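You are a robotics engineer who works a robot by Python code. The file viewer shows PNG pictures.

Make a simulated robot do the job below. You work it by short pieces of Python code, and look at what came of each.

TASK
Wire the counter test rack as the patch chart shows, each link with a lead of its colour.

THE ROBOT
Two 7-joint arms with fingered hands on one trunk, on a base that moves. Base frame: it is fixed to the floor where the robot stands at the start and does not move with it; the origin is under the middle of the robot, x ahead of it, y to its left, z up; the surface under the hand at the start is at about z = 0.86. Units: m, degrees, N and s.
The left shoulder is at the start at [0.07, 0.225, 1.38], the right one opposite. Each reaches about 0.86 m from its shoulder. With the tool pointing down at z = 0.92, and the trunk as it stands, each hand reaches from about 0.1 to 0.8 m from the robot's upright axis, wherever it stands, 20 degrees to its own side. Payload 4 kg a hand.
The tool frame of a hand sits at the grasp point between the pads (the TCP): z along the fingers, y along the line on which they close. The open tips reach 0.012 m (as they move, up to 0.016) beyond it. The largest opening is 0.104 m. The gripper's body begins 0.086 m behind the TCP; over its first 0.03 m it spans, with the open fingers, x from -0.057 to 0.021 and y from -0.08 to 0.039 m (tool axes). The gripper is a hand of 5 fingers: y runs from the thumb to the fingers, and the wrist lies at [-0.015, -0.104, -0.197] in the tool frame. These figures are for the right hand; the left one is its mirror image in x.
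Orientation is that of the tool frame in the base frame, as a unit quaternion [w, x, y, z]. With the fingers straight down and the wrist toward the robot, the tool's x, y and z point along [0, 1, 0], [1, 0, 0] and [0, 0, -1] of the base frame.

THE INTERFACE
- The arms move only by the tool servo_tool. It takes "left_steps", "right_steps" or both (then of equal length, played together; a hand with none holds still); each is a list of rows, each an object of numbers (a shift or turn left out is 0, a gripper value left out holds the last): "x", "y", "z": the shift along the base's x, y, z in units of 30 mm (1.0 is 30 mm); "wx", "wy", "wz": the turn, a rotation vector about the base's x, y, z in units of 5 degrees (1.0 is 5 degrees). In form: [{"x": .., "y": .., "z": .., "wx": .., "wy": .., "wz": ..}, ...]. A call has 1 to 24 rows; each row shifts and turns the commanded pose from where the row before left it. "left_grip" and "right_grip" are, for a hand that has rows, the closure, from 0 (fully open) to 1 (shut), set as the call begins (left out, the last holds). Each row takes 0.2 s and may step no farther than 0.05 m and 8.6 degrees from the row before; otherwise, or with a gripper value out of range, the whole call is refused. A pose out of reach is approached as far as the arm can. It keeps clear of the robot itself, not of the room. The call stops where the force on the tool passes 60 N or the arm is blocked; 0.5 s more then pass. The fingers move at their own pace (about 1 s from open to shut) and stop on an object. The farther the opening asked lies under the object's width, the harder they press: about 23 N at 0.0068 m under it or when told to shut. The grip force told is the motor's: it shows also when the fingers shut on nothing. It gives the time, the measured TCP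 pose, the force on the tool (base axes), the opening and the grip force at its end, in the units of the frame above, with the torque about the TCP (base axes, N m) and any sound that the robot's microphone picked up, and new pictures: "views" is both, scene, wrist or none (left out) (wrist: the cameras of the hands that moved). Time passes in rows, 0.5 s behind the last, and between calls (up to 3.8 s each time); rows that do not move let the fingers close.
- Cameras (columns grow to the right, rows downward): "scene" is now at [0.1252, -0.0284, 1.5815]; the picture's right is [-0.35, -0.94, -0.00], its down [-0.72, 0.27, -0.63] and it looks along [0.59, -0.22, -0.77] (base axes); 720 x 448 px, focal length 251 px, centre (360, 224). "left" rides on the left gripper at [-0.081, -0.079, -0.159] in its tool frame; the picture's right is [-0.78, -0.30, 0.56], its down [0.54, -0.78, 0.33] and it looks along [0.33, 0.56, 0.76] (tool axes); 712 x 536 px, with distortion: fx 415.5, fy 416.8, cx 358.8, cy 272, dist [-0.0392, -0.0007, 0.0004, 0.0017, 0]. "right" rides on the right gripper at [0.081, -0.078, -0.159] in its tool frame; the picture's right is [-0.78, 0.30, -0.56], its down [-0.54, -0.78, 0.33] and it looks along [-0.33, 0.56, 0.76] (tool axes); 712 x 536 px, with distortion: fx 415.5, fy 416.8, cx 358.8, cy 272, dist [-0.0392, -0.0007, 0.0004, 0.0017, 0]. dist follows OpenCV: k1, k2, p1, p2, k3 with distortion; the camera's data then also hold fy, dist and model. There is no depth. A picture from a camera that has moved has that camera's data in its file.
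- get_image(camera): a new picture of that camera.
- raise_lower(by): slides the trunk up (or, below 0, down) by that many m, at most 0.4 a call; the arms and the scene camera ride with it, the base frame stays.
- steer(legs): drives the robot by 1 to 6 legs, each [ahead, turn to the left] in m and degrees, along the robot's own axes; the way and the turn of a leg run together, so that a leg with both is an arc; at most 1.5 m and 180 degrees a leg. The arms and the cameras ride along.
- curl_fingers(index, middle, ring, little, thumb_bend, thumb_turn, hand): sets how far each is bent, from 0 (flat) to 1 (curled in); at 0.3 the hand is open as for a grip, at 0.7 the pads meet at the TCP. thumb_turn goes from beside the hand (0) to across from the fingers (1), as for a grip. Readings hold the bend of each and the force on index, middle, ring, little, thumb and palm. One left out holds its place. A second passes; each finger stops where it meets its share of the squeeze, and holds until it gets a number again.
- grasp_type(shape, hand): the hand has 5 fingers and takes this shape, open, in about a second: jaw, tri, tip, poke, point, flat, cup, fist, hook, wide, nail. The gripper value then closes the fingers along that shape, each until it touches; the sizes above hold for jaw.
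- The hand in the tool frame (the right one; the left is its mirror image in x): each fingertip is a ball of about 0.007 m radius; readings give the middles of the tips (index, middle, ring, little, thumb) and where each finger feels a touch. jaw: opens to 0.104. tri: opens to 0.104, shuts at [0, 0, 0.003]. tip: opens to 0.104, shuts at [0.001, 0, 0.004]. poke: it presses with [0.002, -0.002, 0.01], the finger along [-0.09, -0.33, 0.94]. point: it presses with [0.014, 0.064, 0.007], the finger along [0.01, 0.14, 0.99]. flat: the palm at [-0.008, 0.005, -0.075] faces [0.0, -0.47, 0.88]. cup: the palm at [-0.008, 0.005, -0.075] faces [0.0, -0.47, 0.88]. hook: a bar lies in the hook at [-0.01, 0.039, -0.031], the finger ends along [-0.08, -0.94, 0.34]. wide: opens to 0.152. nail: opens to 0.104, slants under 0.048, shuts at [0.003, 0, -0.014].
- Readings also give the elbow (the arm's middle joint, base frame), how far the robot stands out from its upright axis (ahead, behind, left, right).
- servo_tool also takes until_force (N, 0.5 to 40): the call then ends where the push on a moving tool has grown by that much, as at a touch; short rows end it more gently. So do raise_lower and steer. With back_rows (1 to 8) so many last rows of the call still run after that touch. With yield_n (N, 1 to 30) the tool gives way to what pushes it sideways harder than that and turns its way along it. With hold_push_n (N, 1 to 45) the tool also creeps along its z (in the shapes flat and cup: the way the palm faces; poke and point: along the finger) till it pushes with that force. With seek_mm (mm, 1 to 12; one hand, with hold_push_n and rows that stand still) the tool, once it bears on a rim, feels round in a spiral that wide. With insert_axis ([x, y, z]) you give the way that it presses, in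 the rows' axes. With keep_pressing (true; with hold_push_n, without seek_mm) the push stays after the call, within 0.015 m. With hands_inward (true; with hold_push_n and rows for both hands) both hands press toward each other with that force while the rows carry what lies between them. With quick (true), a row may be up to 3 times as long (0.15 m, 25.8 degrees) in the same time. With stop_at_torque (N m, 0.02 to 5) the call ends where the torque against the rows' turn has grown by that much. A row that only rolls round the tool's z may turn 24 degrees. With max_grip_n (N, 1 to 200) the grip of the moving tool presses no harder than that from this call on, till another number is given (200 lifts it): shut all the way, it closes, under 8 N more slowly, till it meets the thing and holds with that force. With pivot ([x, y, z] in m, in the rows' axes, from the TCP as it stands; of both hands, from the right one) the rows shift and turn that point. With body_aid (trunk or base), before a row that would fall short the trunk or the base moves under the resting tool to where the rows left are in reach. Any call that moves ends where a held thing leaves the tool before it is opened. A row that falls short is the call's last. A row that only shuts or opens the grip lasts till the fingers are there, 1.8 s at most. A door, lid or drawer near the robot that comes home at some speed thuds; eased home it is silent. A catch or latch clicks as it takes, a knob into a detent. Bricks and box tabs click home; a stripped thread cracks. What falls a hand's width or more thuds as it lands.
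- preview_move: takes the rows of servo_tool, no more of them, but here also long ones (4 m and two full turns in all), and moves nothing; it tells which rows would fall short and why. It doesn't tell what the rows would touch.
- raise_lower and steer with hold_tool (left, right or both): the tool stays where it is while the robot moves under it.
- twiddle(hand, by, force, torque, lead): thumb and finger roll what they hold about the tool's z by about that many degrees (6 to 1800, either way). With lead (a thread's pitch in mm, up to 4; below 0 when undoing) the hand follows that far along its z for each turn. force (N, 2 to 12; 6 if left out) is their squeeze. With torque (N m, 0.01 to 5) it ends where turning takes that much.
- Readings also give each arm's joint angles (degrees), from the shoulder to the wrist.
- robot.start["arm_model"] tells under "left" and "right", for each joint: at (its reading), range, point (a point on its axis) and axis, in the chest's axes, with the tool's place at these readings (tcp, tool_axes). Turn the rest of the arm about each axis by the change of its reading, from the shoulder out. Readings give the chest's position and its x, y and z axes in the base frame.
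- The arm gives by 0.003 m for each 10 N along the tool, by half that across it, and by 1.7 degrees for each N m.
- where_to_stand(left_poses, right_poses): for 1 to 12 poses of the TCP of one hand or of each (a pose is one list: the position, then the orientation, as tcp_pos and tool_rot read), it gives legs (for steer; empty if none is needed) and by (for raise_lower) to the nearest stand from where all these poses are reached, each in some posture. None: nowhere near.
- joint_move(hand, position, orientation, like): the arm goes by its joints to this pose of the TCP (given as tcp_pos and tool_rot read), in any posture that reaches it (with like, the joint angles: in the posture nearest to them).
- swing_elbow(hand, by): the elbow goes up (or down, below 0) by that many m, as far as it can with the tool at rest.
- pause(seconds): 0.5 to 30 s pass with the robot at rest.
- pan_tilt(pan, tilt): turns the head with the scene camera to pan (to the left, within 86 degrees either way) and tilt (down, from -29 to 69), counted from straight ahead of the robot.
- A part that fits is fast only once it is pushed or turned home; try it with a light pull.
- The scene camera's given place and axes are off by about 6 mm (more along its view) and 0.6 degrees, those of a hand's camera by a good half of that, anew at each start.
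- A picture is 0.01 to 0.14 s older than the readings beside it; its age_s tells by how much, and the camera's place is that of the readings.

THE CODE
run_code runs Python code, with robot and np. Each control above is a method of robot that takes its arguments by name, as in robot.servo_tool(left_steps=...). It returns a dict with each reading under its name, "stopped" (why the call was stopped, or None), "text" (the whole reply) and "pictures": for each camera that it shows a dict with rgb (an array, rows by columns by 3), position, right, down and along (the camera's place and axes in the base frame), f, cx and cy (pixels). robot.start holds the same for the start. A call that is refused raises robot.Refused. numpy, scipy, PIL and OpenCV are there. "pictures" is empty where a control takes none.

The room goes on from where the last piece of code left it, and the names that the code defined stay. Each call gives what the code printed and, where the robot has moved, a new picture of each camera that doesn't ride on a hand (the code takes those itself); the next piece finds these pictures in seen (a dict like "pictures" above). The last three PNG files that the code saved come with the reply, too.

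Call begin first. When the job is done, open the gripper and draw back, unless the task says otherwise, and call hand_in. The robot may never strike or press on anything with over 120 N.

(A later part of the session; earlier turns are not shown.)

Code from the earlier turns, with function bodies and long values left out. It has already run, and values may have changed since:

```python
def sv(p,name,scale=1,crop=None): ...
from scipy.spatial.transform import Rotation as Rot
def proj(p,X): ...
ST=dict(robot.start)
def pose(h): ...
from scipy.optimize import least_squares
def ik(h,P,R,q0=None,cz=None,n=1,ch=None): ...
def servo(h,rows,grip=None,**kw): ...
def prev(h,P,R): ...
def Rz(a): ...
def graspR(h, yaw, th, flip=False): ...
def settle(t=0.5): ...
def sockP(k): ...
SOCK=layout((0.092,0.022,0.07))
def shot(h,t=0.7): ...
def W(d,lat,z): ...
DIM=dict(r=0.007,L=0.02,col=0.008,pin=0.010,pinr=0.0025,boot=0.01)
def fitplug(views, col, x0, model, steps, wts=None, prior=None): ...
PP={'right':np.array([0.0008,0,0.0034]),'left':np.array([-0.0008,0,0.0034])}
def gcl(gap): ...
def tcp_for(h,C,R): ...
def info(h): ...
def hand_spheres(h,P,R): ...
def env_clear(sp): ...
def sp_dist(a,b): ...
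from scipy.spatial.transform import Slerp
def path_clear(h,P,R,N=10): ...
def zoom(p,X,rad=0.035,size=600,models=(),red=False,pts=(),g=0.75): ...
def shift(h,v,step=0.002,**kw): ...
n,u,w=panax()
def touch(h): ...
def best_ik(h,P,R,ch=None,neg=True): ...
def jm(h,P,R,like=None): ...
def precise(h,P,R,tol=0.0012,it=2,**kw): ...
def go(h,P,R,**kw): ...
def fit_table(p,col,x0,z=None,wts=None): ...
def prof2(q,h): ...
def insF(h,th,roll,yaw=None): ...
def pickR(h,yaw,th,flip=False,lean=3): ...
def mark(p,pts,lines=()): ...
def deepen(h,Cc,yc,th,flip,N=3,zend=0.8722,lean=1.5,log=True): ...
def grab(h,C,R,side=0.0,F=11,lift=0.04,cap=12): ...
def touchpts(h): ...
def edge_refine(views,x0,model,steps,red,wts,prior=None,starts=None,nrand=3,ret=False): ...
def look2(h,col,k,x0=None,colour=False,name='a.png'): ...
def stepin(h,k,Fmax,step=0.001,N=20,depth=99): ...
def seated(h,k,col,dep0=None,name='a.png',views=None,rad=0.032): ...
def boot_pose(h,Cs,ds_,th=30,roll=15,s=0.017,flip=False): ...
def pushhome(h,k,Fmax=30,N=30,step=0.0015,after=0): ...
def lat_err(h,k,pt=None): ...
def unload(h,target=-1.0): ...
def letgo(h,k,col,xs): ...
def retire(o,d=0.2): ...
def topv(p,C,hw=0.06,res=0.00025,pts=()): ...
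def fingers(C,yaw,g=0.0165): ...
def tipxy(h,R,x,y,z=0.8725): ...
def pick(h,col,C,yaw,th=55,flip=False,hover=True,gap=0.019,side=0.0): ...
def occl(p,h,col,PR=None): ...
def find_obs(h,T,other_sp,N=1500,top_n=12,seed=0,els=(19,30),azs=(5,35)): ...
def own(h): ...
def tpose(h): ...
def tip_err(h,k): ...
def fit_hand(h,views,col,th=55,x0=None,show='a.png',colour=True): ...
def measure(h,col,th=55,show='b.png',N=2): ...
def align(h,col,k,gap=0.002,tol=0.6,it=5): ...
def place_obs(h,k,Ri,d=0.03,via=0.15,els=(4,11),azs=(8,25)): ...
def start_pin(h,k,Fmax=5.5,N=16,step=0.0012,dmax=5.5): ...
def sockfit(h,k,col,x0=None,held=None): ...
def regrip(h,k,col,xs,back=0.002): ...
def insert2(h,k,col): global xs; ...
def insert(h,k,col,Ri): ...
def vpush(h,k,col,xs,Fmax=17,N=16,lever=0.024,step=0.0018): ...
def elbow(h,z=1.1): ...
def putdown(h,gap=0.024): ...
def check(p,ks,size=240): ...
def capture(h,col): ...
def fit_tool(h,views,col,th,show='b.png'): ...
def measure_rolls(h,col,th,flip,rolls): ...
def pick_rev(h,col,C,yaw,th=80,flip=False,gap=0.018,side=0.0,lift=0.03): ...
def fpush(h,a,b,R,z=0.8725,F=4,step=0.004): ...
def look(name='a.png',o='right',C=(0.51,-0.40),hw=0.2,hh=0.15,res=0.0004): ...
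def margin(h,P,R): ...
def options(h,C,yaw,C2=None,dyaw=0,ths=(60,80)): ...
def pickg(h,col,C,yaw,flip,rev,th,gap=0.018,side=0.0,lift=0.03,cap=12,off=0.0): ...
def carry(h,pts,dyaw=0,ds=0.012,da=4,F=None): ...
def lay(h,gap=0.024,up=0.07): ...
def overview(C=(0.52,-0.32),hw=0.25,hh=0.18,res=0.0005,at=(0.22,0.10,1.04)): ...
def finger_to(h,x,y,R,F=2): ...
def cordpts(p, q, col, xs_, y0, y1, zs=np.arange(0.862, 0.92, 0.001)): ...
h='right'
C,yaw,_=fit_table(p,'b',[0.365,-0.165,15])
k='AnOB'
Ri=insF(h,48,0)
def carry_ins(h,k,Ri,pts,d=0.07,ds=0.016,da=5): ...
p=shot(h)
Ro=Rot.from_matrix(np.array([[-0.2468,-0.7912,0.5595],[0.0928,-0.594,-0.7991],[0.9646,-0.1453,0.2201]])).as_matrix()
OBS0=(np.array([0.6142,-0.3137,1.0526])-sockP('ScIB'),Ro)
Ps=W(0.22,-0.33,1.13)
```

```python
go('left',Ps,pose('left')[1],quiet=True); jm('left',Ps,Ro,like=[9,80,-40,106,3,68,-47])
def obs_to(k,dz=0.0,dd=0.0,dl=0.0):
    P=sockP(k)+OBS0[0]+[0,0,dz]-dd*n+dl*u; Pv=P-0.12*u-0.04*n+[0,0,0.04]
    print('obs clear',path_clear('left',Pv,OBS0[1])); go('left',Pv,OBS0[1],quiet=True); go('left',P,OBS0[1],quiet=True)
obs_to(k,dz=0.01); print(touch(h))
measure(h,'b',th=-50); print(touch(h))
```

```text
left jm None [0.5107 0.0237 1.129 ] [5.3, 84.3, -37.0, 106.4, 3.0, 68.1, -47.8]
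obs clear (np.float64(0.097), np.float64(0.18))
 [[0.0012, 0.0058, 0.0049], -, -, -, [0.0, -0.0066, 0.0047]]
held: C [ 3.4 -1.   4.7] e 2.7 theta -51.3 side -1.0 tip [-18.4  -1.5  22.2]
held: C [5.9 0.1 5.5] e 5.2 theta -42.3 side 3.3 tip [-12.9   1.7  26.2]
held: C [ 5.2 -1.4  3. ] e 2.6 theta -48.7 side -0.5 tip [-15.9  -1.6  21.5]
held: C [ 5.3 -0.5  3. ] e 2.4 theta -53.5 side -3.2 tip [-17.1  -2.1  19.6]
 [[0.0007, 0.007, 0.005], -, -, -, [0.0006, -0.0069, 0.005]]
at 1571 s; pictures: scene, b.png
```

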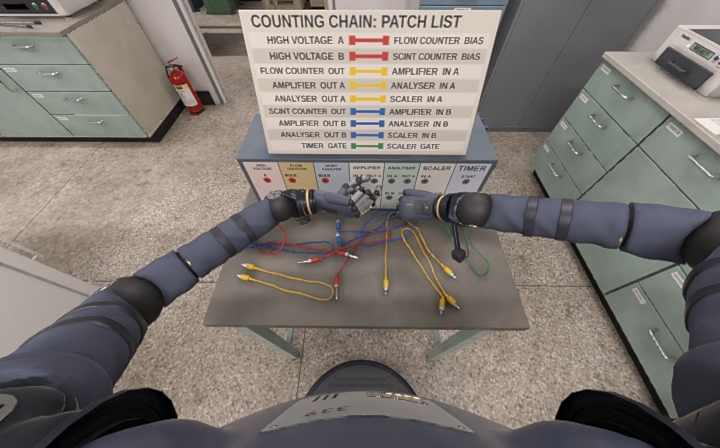

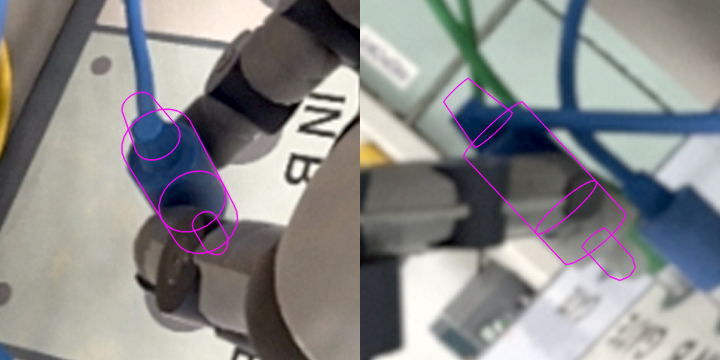

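```python
P,R=pose(h); go(h,P-0.015*n+[0,0,0.018],R,quiet=True)
vs=measure_rolls(h,'b',48,True,(0,15,30)); print(touch(h))
```

```text
held: C [ 1.8 -1.2  5.9] e 2.5 theta -47.8 side -0.3 tip [-18.9  -1.4  24.7]
 [[0.0005, 0.0061, 0.006], -, -, -, [-0.0001, -0.0074, 0.0053]]
at 1576 s; pictures: scene, b.png
```

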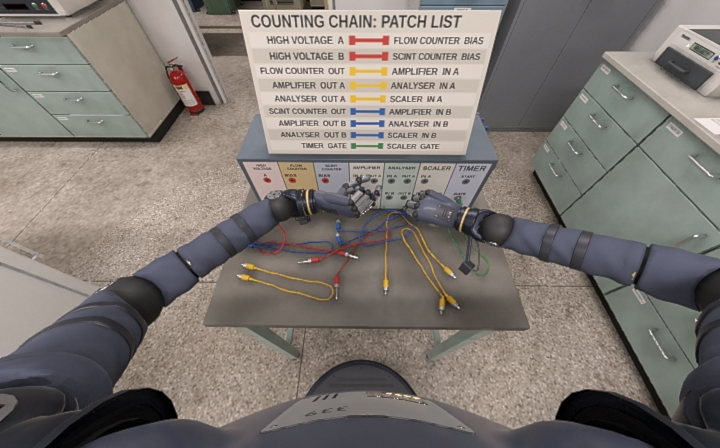

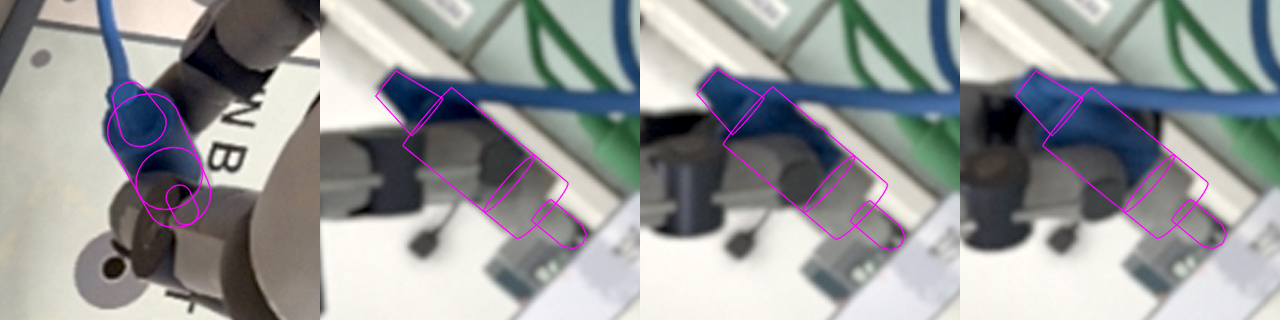

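```python
P,R=pose(h); c=P+R@PP[h]; go(h,c-Ri@PP[h],Ri,quiet=True)
insert(h,k,'b',Ri)
```

```text
aligned after 2 [-2.3 -0.1 -0.4] [ 0.3 -0. ]
start: -0.4:0.1 0.9:-0.4 1.8:-0.2 2.9:0.3 3.7:1.0 4.4:2.0 5.6:2.7 [-0.1  0.2]  [[0.0012, 0.0066, 0.0054], -, -, -, [-0.0003, -0.0071, 0.0044]]
free: gap 8.6 right 29.9 up -18.8
Traceback (most recent call last):
  File "code179", line 2, in <module>
    insert(h,k,'b',Ri)
    ~~~~~~^^^^^^^^^^^^
  File "code100", line 67, in insert
    insert2(h,k,col)
    ~~~~~~~^^^^^^^^^
  File "code100", line 61, in insert2
    xs=regrip(h,k,col,xs); snap,xs=vpush(h,k,col,xs,N=24 if red else 18)
  File "code100", line 29, in regrip
    if np.hypot(xs[1],xs[2])>20: raise RuntimeError('plug hangs')
                                 ^^^^^^^^^^^^^^^^^^^^^^^^^^^^^^^^
RuntimeError: plug hangs
at 1595 s; pictures: scene, a.png, c.png
```

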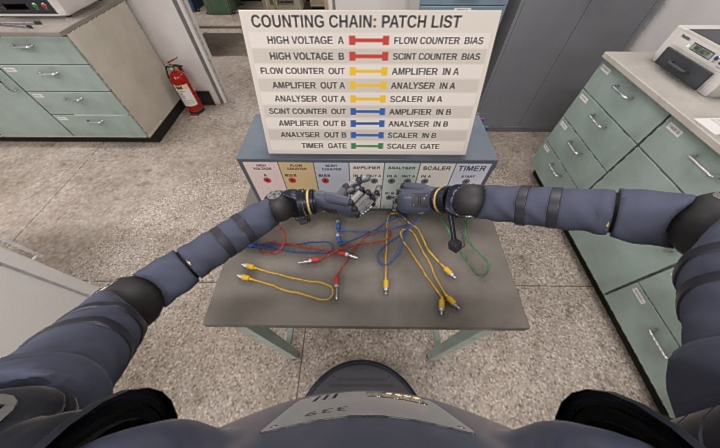

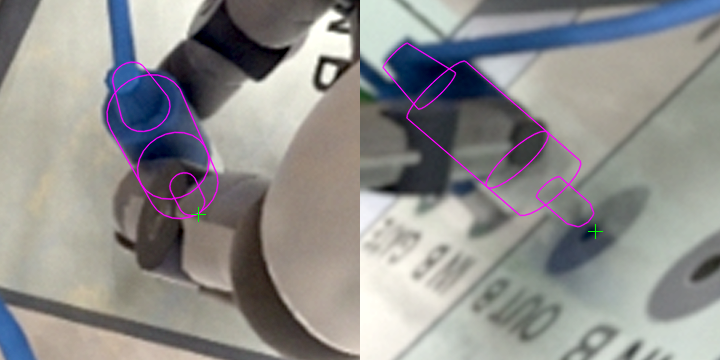

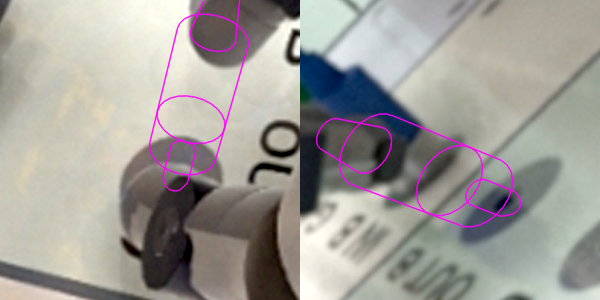

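```python
P,R=pose(h); shift(h,-R[:,2]*0.03,0.006); retire('left',0.2)
P,R=pose(h); go(h,P-0.05*n+[0,0,0.05],R,quiet=True)
p=overview(at=(0.20,0.10,1.05),C=(0.54,-0.30),hw=0.26,hh=0.16); sv(p,'b.png',1.4)
```

```text
at 1602 s; pictures: scene, a.png, b.png
```

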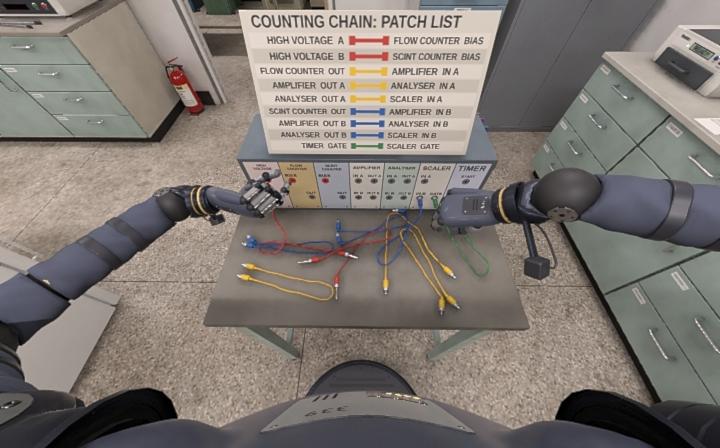

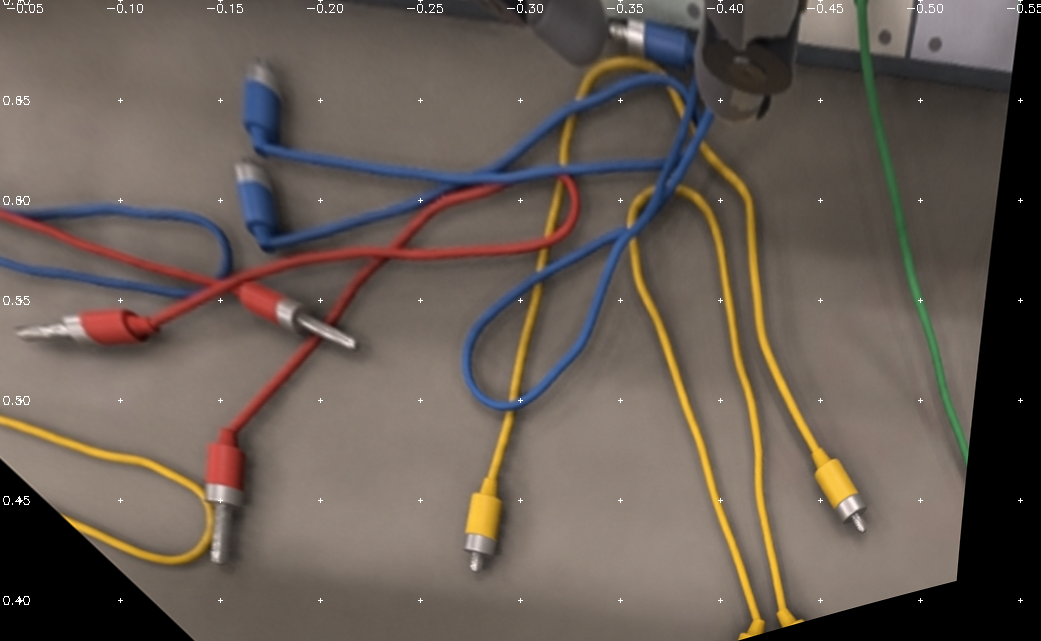

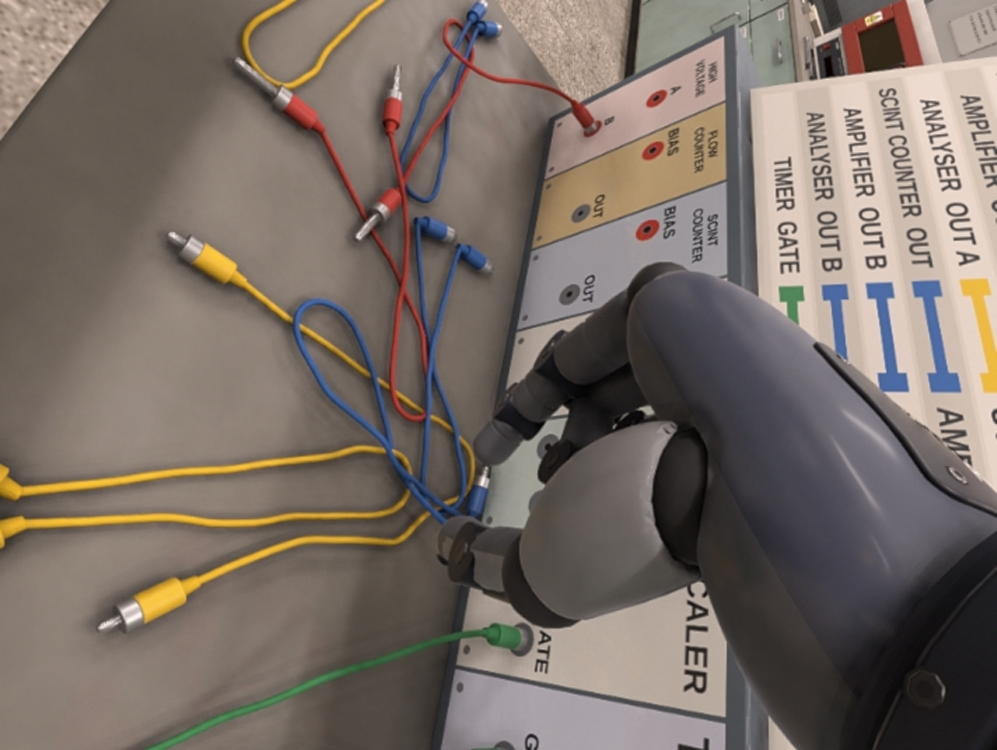

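```python
q=shot('left'); sv(zoom(q,np.array([0.58,-0.35,0.88]),rad=0.14,size=700)[0],'a.png')
print(cordpts(p,q,'b',np.arange(0.50,0.59,0.01),-0.36,-0.31))
```

```text
[[ 0.5    -0.36    0.862   0.    ]
 [ 0.51   -0.36    0.862   0.    ]
 [ 0.52   -0.36    0.862   0.    ]
 [ 0.53   -0.36    0.862   0.    ]
 [ 0.54   -0.348   0.884   0.0002]
 [ 0.55   -0.3285  0.889   0.9163]
 [ 0.56   -0.354   0.886   0.9588]
 [ 0.57   -0.36    0.883   0.8153]
 [ 0.58   -0.3375  0.862   0.8702]]
at 1602 s; pictures: scene, a.png
```

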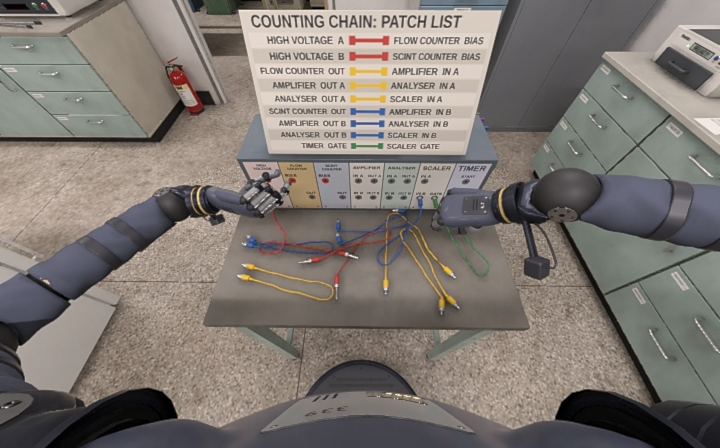

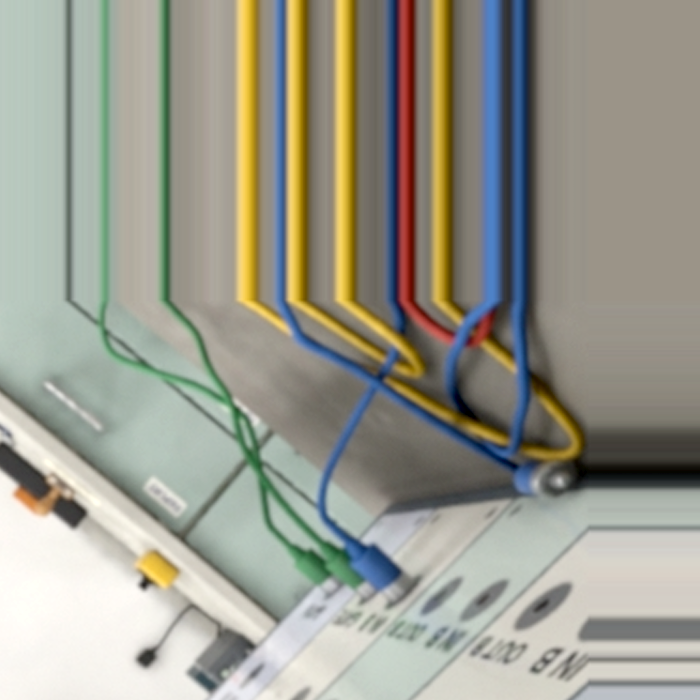

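```python
R=pickR(h,-22,78,True,0.0); Cc=np.array([0.556,-0.351,0.875]); P=tcp_for(h,Cc,R)
go(h,P+[0,0,0.06],R,grip=gcl(0.028),max_grip_n=200,quiet=True); precise(h,P,R,ds=0.008)
p=shot(h); servo(h,[{}]*6,grip=1.0,max_grip_n=7); print(ST[h+'_finger_gap'],touch(h))
go(h,[0.575,-0.355,0.93],R,ds=0.008,quiet=True); go(h,[0.585,-0.35,1.005],R,ds=0.008,quiet=True)
p2=shot(h); sv(np.hstack([p['rgb'],p2['rgb']]),'a.png',0.9); print(ST[h+'_mean force'])
```

```text
0.0 None
[0.3, -0.11, -0.12]
at 1616 s; pictures: scene, a.png
```

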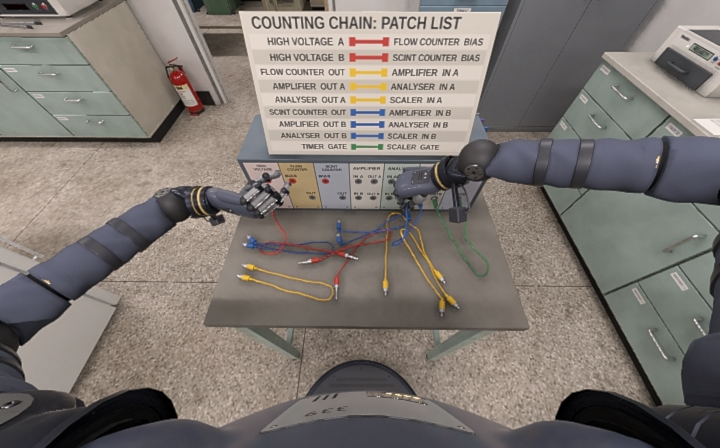

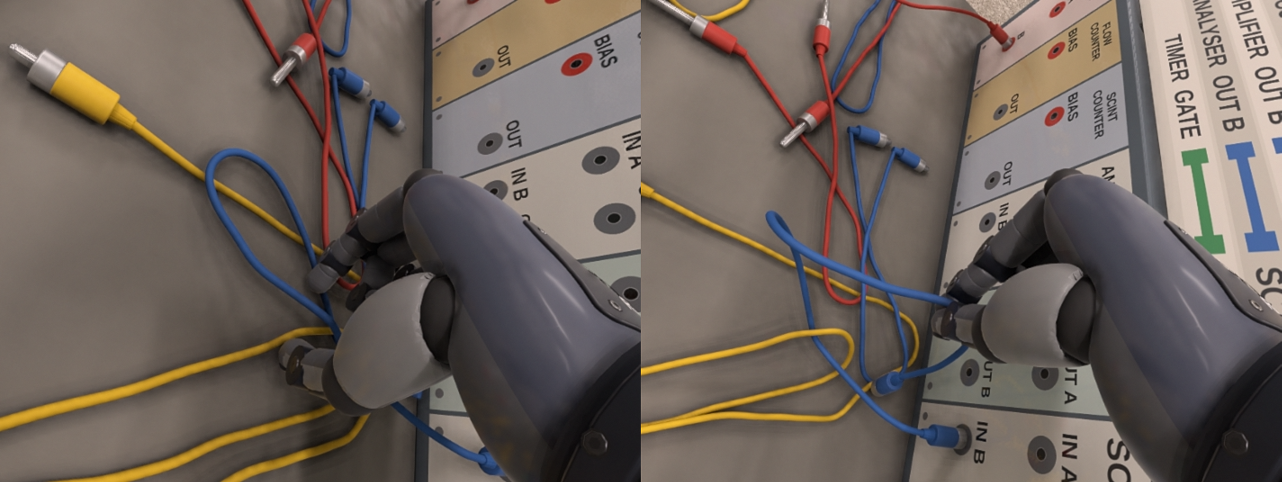

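```python
go(h,[0.57,-0.33,1.025],R,ds=0.008,quiet=True)
R=Rz(-20)@R; go(h,[0.435,-0.30,1.015],R,ds=0.012,quiet=True); settle(2); p=shot(h); sv(p,'a.png',1.2); print(ST['right_joint angles'])
```

```text
[83.2, 47.6, -107.7, 141.4, 32.5, -61.5, 49.7]
at 1625 s; pictures: scene, a.png
```

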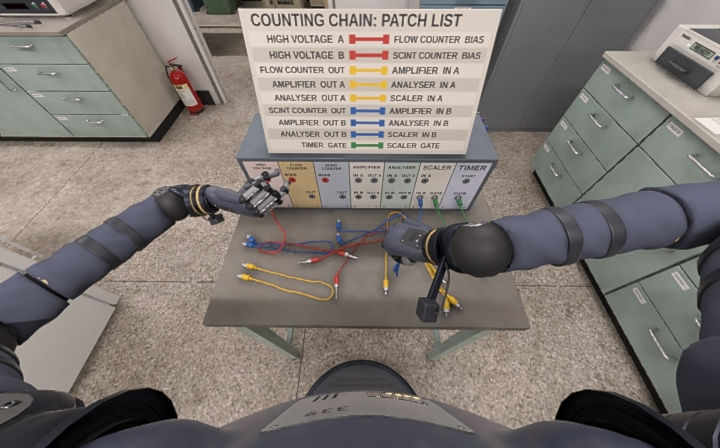

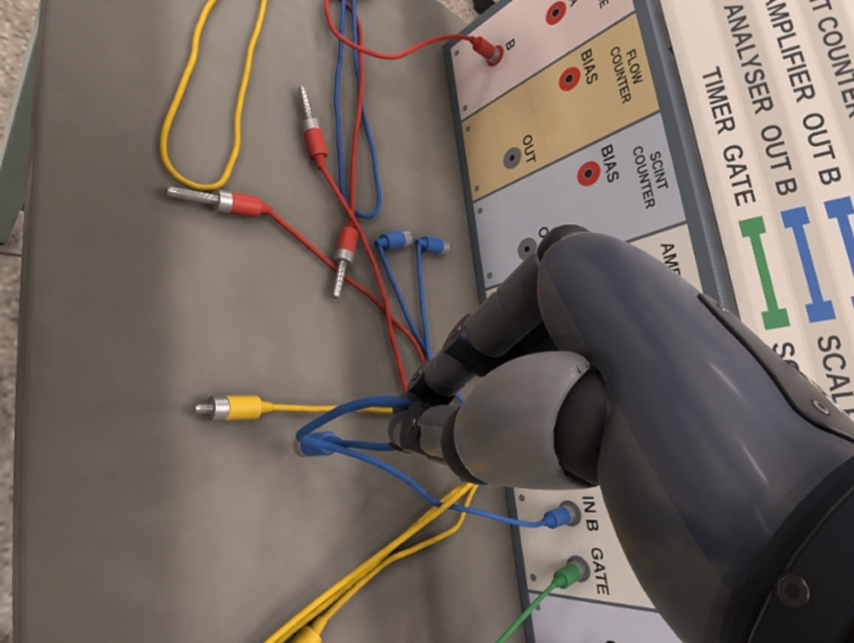

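```python
go(h,[0.435,-0.335,1.0],R,ds=0.008,quiet=True)
go(h,[0.425,-0.30,0.965],R,ds=0.006,quiet=True)
go(h,[0.415,-0.255,0.925],Rz(-10)@R,ds=0.006,quiet=True)
go(h,[0.425,-0.225,0.885],Rz(-20)@R,ds=0.006,quiet=True); p=shot(h); sv(p,'a.png',1.2)
```

```text
at 1635 s; pictures: scene, a.png
```

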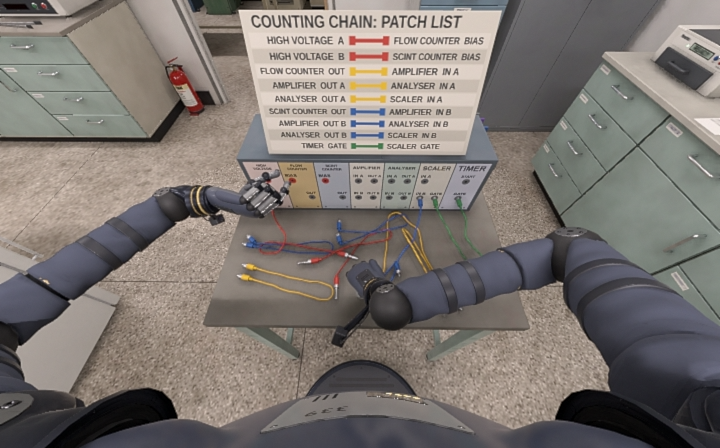

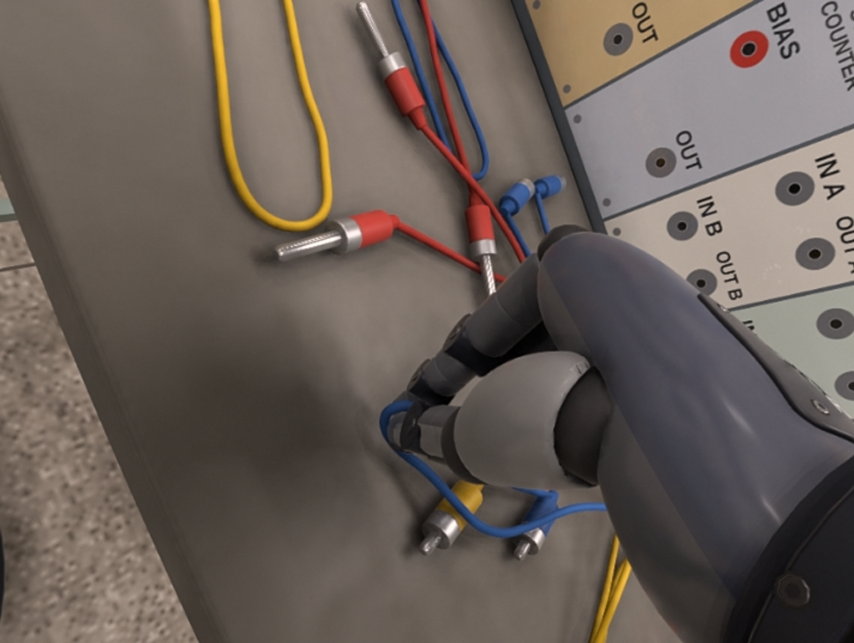

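```python
shift(h,[0,-0.02,-0.008],0.004); servo(h,[{}]*6,grip=gcl(0.035),max_grip_n=200); shift(h,[0,0,0.07],0.008)
p=overview(at=(0.22,0.08,1.05),C=(0.51,-0.30),hw=0.26,hh=0.18); sv(p,'b.png',1.2)
```

```text
at 1643 s; pictures: scene, a.png, b.png
```

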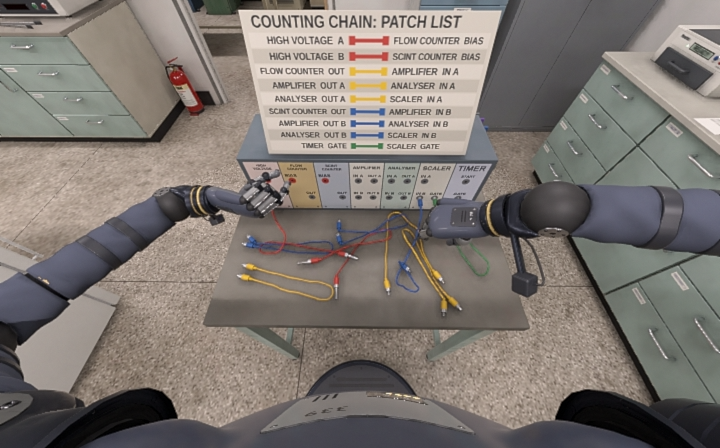

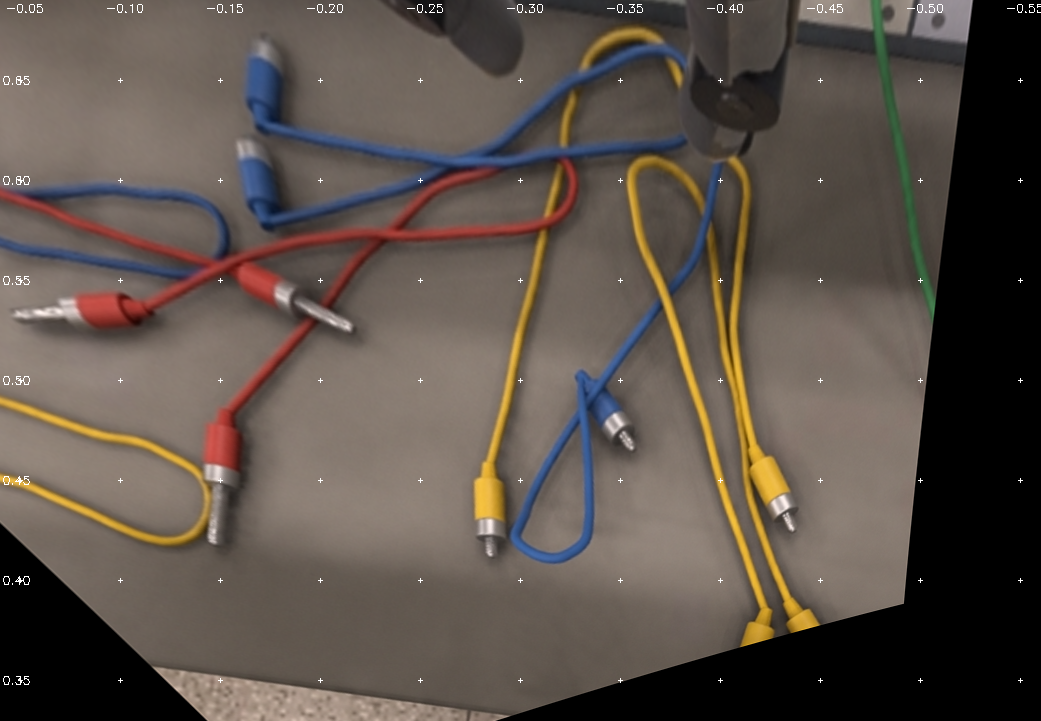

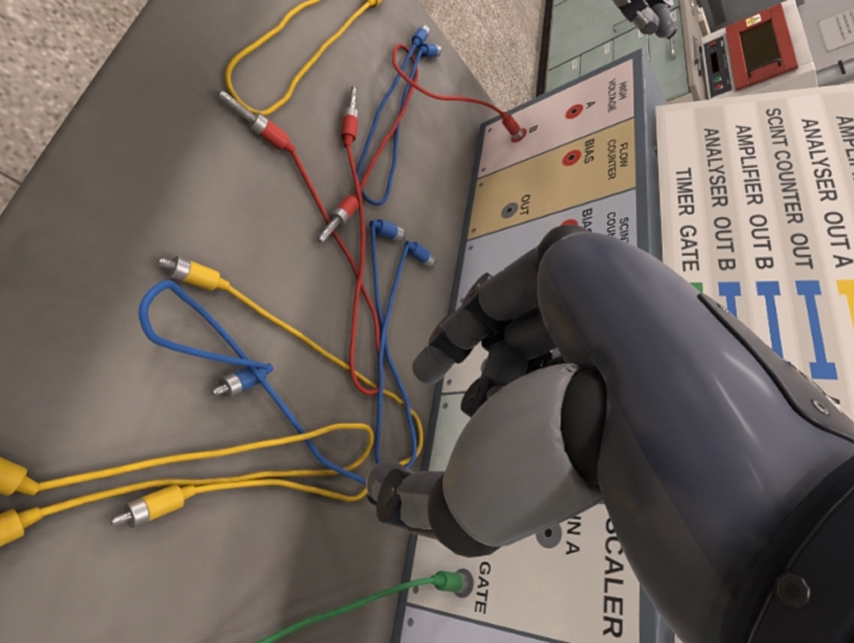

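```python
go('left',W(0.20,-0.17,1.04),graspR('left',10,72,True),quiet=True); q=shot('left')
X=np.array([0.475,-0.335,0.875]); sv(np.hstack([zoom(v,X,rad=0.075,size=520)[0] for v in (p,q)]),'a.png')
print(cordpts(p,q,'b',np.arange(0.42,0.56,0.01),-0.39,-0.28))
```

```text
[[ 0.42   -0.3465  0.913   0.9801]
 [ 0.43   -0.3345  0.867   0.9769]
 [ 0.44   -0.3115  0.878   0.9605]
 [ 0.45   -0.3415  0.898   0.967 ]
 [ 0.46   -0.319   0.872   0.9686]
 [ 0.47   -0.3325  0.862   0.9847]
 [ 0.48   -0.342   0.874   1.    ]
 [ 0.49   -0.3415  0.864   1.    ]
 [ 0.5    -0.3395  0.862   0.9974]
 [ 0.51   -0.3575  0.879   0.9649]
 [ 0.52   -0.365   0.879   0.9601]
 [ 0.53   -0.3705  0.876   0.4629]
 [ 0.54   -0.3795  0.881   0.0418]
 [ 0.55   -0.3875  0.879   0.9016]
 [ 0.56   -0.39    0.88    0.4428]]
at 1648 s; pictures: scene, a.png
```

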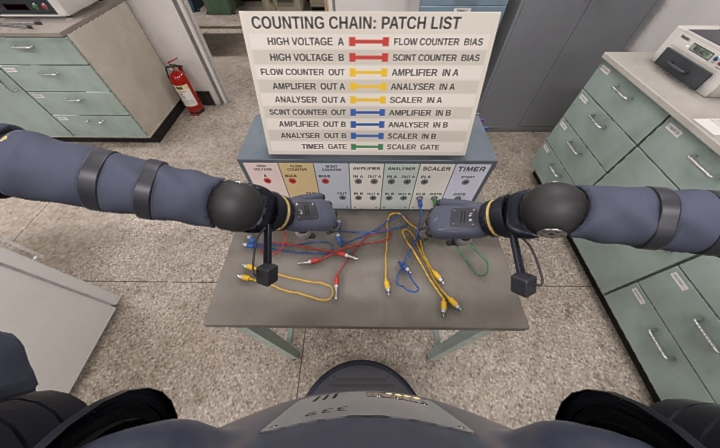

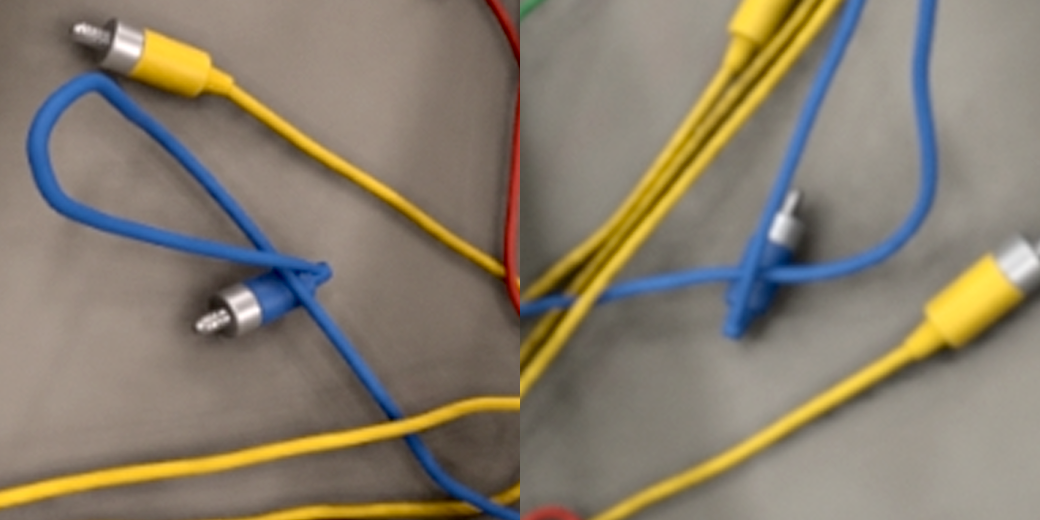

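```python
Rl=graspR('left',0,70,True); ring=np.array([0.43,-0.28,1.0]); Pl=tcp_for('left',ring,Rl); print('left',margin('left',Pl,Rl),margin('left',tcp_for('left',[0.45,-0.342,0.886],Rl),Rl))
Cp=ring+[0.025,0,-0.062]; lsp=hand_spheres('left',Pl,Rl)
for yw in (100,120,140,160,172):
    R=graspR('right',yw,42); P=tcp_for('right',Cp,R); sp=hand_spheres('right',P,R)
    print(yw,best_ik('right',P,R),round(env_clear(sp),3),round(sp_dist(sp,lsp),3))
```

```text
left 16.06935335602961 36.58225120087732
100 (np.float64(26.301055536661778), array([ 35.9882,  57.9577, -77.184 , 117.6989,  46.981 , -16.2186,  63.861 ])) 0.059 0.012
120 (np.float64(37.747432315715855), array([ 10.4548,  35.6494, -29.8241, 106.2526,  83.138 , -59.5423,   2.2538])) 0.059 0.02
140 (np.float64(44.45988370045245), array([ 26.2629,  34.8193, -42.4897,  93.2975,  97.5   , -70.5401, -13.8512])) 0.059 0.029
160 (np.float64(29.25254795254608), array([ 37.4147,  27.7314, -50.2961,  79.8136, 102.444 , -85.7475, -27.2623])) 0.047 0.029
172 (np.float64(21.647050951111808), array([ 43.703 ,  23.0927, -56.3409,  71.8481, 104.5164, -93.3529, -35.1738])) 0.022 0.029
at 1648 s; pictures: none, as the robot has not moved
```

```python
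go('right',W(0.19,0.24,1.04),graspR('right',-10,80,True),quiet=True)
h='left'; P=tcp_for(h,[0.452,-0.341,0.886],Rl); print(path_clear(h,P+[0,0,0.06],Rl))
go(h,P+[0,0,0.06],Rl,grip=gcl(0.022),max_grip_n=200,quiet=True); precise(h,P,Rl,ds=0.008)
servo(h,[{}]*5,grip=1.0,max_grip_n=7); print(ST[h+'_finger_gap'],touch(h)); p=shot('right'); a=zoom(p,P,rad=0.09,size=500)[0]
go(h,P+[0.035,0.015,0.04],Rl,ds=0.005,quiet=True); go(h,P+[0.04,0.03,0.085],Rl,ds=0.006,quiet=True)
p=shot('right'); sv(np.hstack([a,zoom(p,P+[0.03,0.02,0.04],rad=0.11,size=500)[0]]),'a.png')
```

```text
(np.float64(0.07), np.float64(0.123))
0.0001 None
at 1665 s; pictures: scene, a.png
```

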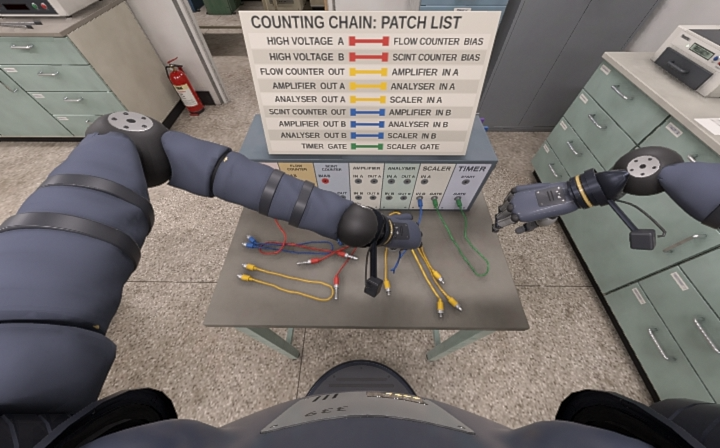

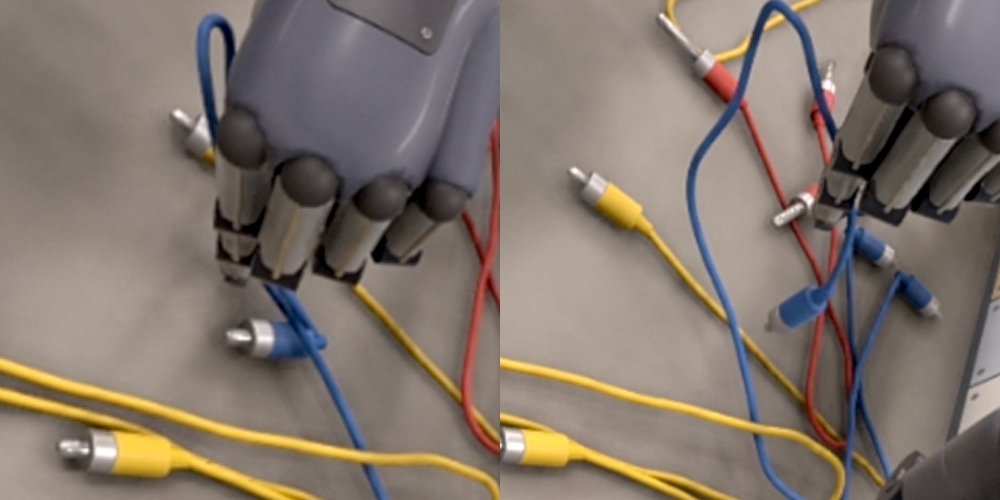

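```python
go('left',tcp_for('left',[0.43,-0.28,0.995],Rl),Rl,ds=0.008,quiet=True)
h='right'; Rr=graspR(h,140,42); Cp=np.array([0.455,-0.295,0.935]); Pa=tcp_for(h,Cp,Rr)-0.06*Rr[:,2]+[0,-0.02,-0.02]
print(path_clear(h,Pa,Rr)); go(h,Pa,Rr,grip=gcl(0.026),max_grip_n=200,quiet=True); settle(3)
p=shot('right'); q=shot('left'); sv(np.hstack([p['rgb'],q['rgb']]),'a.png'); print(ST['right_joint angles'])
```

```text
(np.float64(0.059), np.float64(0.06))
[69.4, 47.8, -101.0, 84.8, 146.1, -52.2, -39.3]
at 1674 s; pictures: scene, a.png
```

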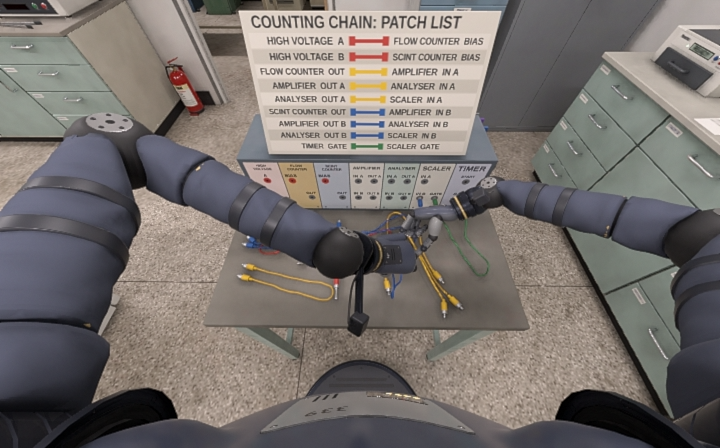

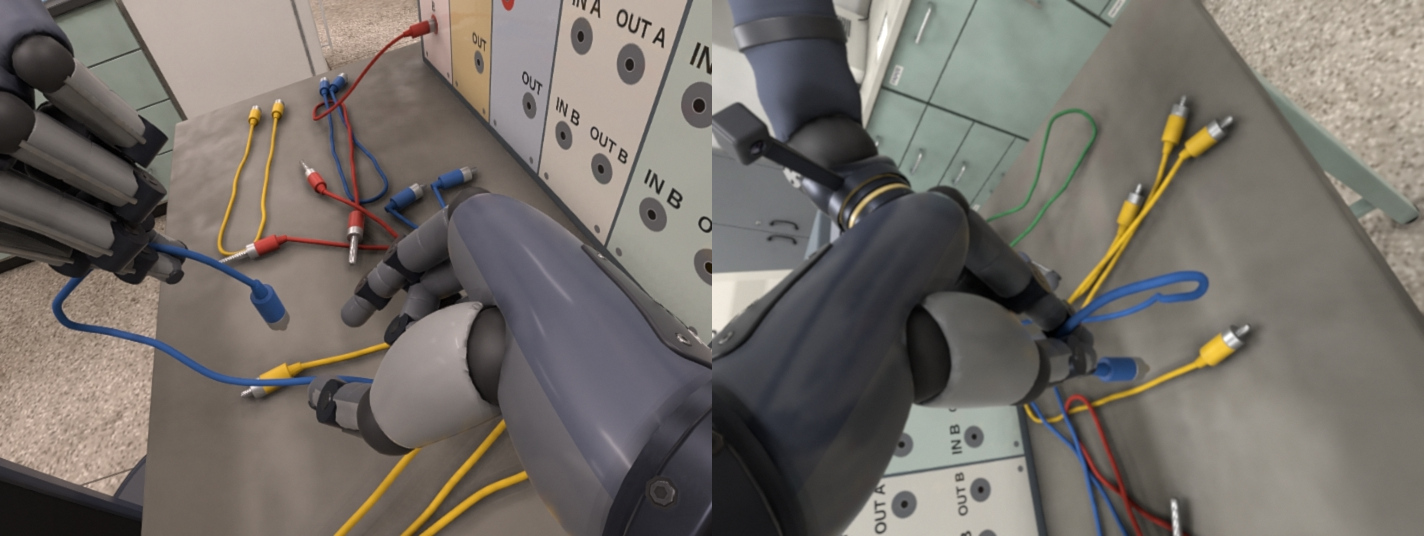

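```python
def tri(vs,uvs):
    f=lambda X:np.concatenate([proj(v,X)-np.array(uv) for v,uv in zip(vs,uvs)])
    s=least_squares(f,np.array([0.48,-0.3,0.92]),x_scale=1e-3); return s.x,s.fun
def fit_hang(vs,col,C0,show='a.png'):
    def model(x):
        d=np.array([np.radians(x[3]),np.radians(x[4]),-1]); return x[:3],d/np.linalg.norm(d),DIM
    st=[1e-3,1e-3,1e-3,3,3]; wts=[np.ones(v['rgb'].shape[:2],'f4') for v in vs]
    x,c=fitplug(vs,col,np.r_[C0,0,0],model,st,wts=wts,prior=lambda x:x[3:]/2)
    x=edge_refine(vs,x,model,st,col=='r',wts,prior=lambda x:0.3*(x[3]**2+x[4]**2)/25)
    C,d,_=model(x); sv(np.hstack([zoom(v,C,rad=0.035,size=360,models=[(C,d)],red=col=='r')[0] for v in vs]),show); return C,d
C0,res=tri([p,q],[(268,302),(405,370)]); print(C0,res)
Ch,dh=fit_hang([p,q],'b',C0); print(Ch,dh)
```

```text
[ 0.4624 -0.2855  0.9402] [-0.5725  1.4709 -0.8365  1.3793]
[ 0.4627 -0.2873  0.9398] [-0.0132  0.0191 -0.9997]
at 1674 s; pictures: a.png
```

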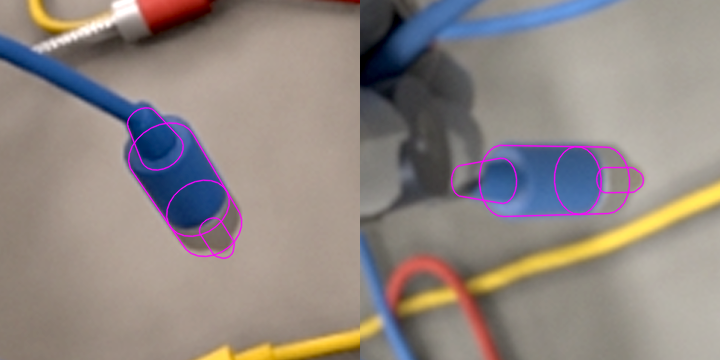

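```python
pt=PP[h]+[0,-0.001,0]; T=Ch-0.002*dh; P=T-Rr@pt
print(path_clear(h,P,Rr))
precise(h,P-0.02*Rr[:,2],Rr,ds=0.008); p=shot('right'); q=shot('left'); Ch,dh=fit_hang([p,q],'b',Ch,'c.png'); print(Ch,dh)
T=Ch-0.002*dh; precise(h,T-Rr@pt,Rr,tol=0.0007,it=4,ds=0.005); p=shot('right'); P_,R_=pose(h); print((R_.T@(T-P_)-pt)*1000)
sv(zoom(p,Ch,rad=0.035,size=400,models=[(Ch,dh)])[0],'a.png')
```

```text
(np.float64(0.057), np.float64(0.024))
[ 0.4623 -0.2872  0.9395] [-0.0262  0.0214 -0.9994]
[-1.1852  0.6554 -1.3439]
at 1683 s; pictures: scene, c.png, a.png
```

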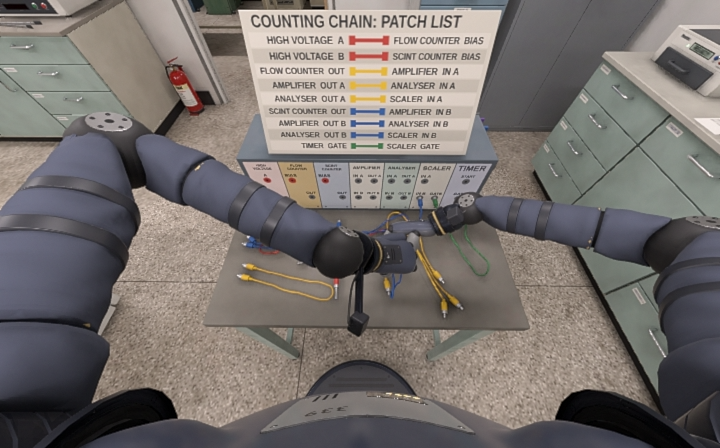

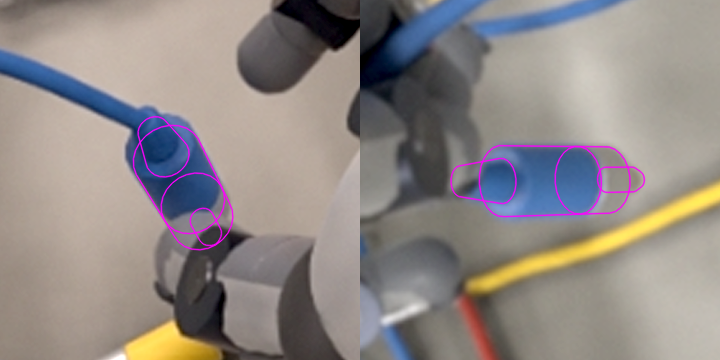

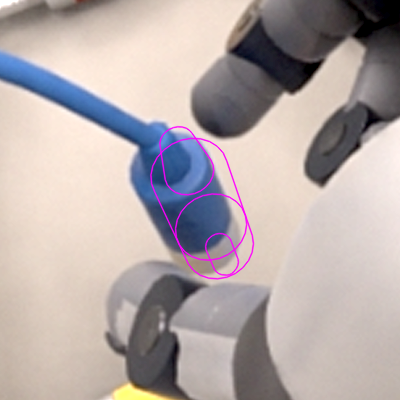

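```python
for i in range(4):
    p=shot('right'); q=shot('left',0.5); Ch,dh=fit_hang([p,q],'b',Ch,'c.png'); P_,R_=pose(h); e=R_.T@(Ch-0.002*dh-P_)-pt
    perp=np.cross(R_.T@dh,[0,1,0]); print(np.round(Ch,4),np.round(e*1000,1),'perp %.1f'%(e@perp*1000))
    if abs(e@perp)<0.0007 and np.linalg.norm(e)<0.002: break
    shift(h,R_@e*0.8,0.003)
```

```text
[ 0.4598 -0.2859  0.942 ] [ 2.6  0.1 -1. ] perp -1.0
[ 0.4611 -0.2864  0.9412] [ 0.2 -0.5  1.3] perp -1.0
[ 0.4617 -0.2868  0.9403] [ 0.2 -0.3 -0.5] perp 0.3
at 1687 s; pictures: scene, c.png
```

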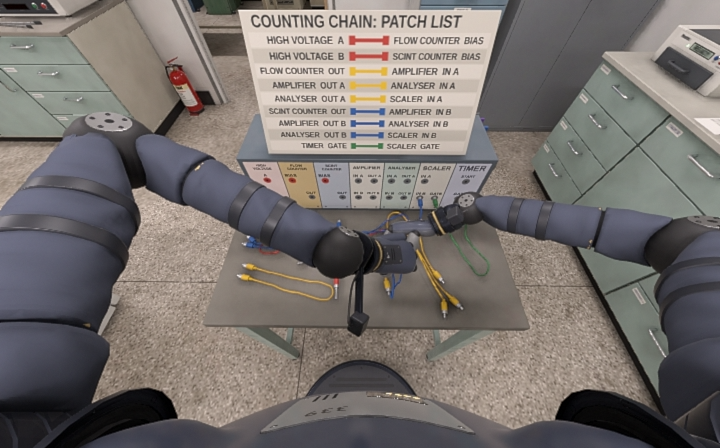

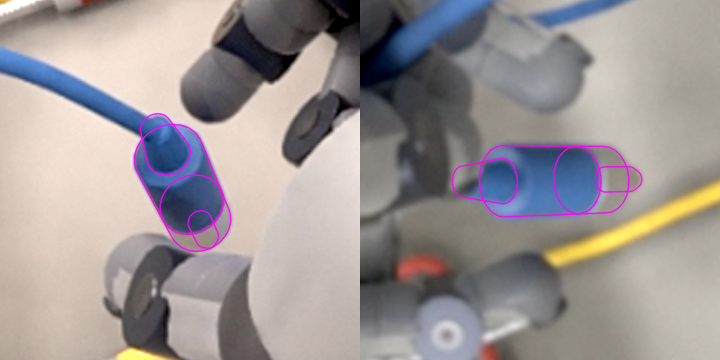

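```python
servo(h,[{}]*6,grip=1.0,max_grip_n=7); servo(h,[{}]*4,grip=1.0,max_grip_n=200); info(h)
p=shot('right'); q=shot('left',0.5); sv(np.hstack([zoom(v,Ch,rad=0.04,size=400,models=[(Ch,dh)])[0] for v in (p,q)]),'c.png')
assert touchpts(h) is not None
servo('left',[{}]*6,grip=gcl(0.04),max_grip_n=200); shift('left',[-0.01,0.02,0.06],0.01)
p=shot('right'); sv(p,'a.png',1.2)
```

```text
right P [ 0.4645 -0.2875  0.9436] gap 0.0081 grip 23.0 F [0.12, -0.15, 0.15] T [0.01, 0.0, 0.03] ff [22.2, 0.0, 0.0, 0.0, 22.2, 0.0] tips [0.0006, 0.0107, 0.0039] [-0.0015, -0.0104, 0.0019] ['right_touch: [[0.0002, 0.0071, 0.0032], -, -, -, [-0.0009, -0.0069, 0.0027]]']
at 1696 s; pictures: scene, c.png, a.png
```

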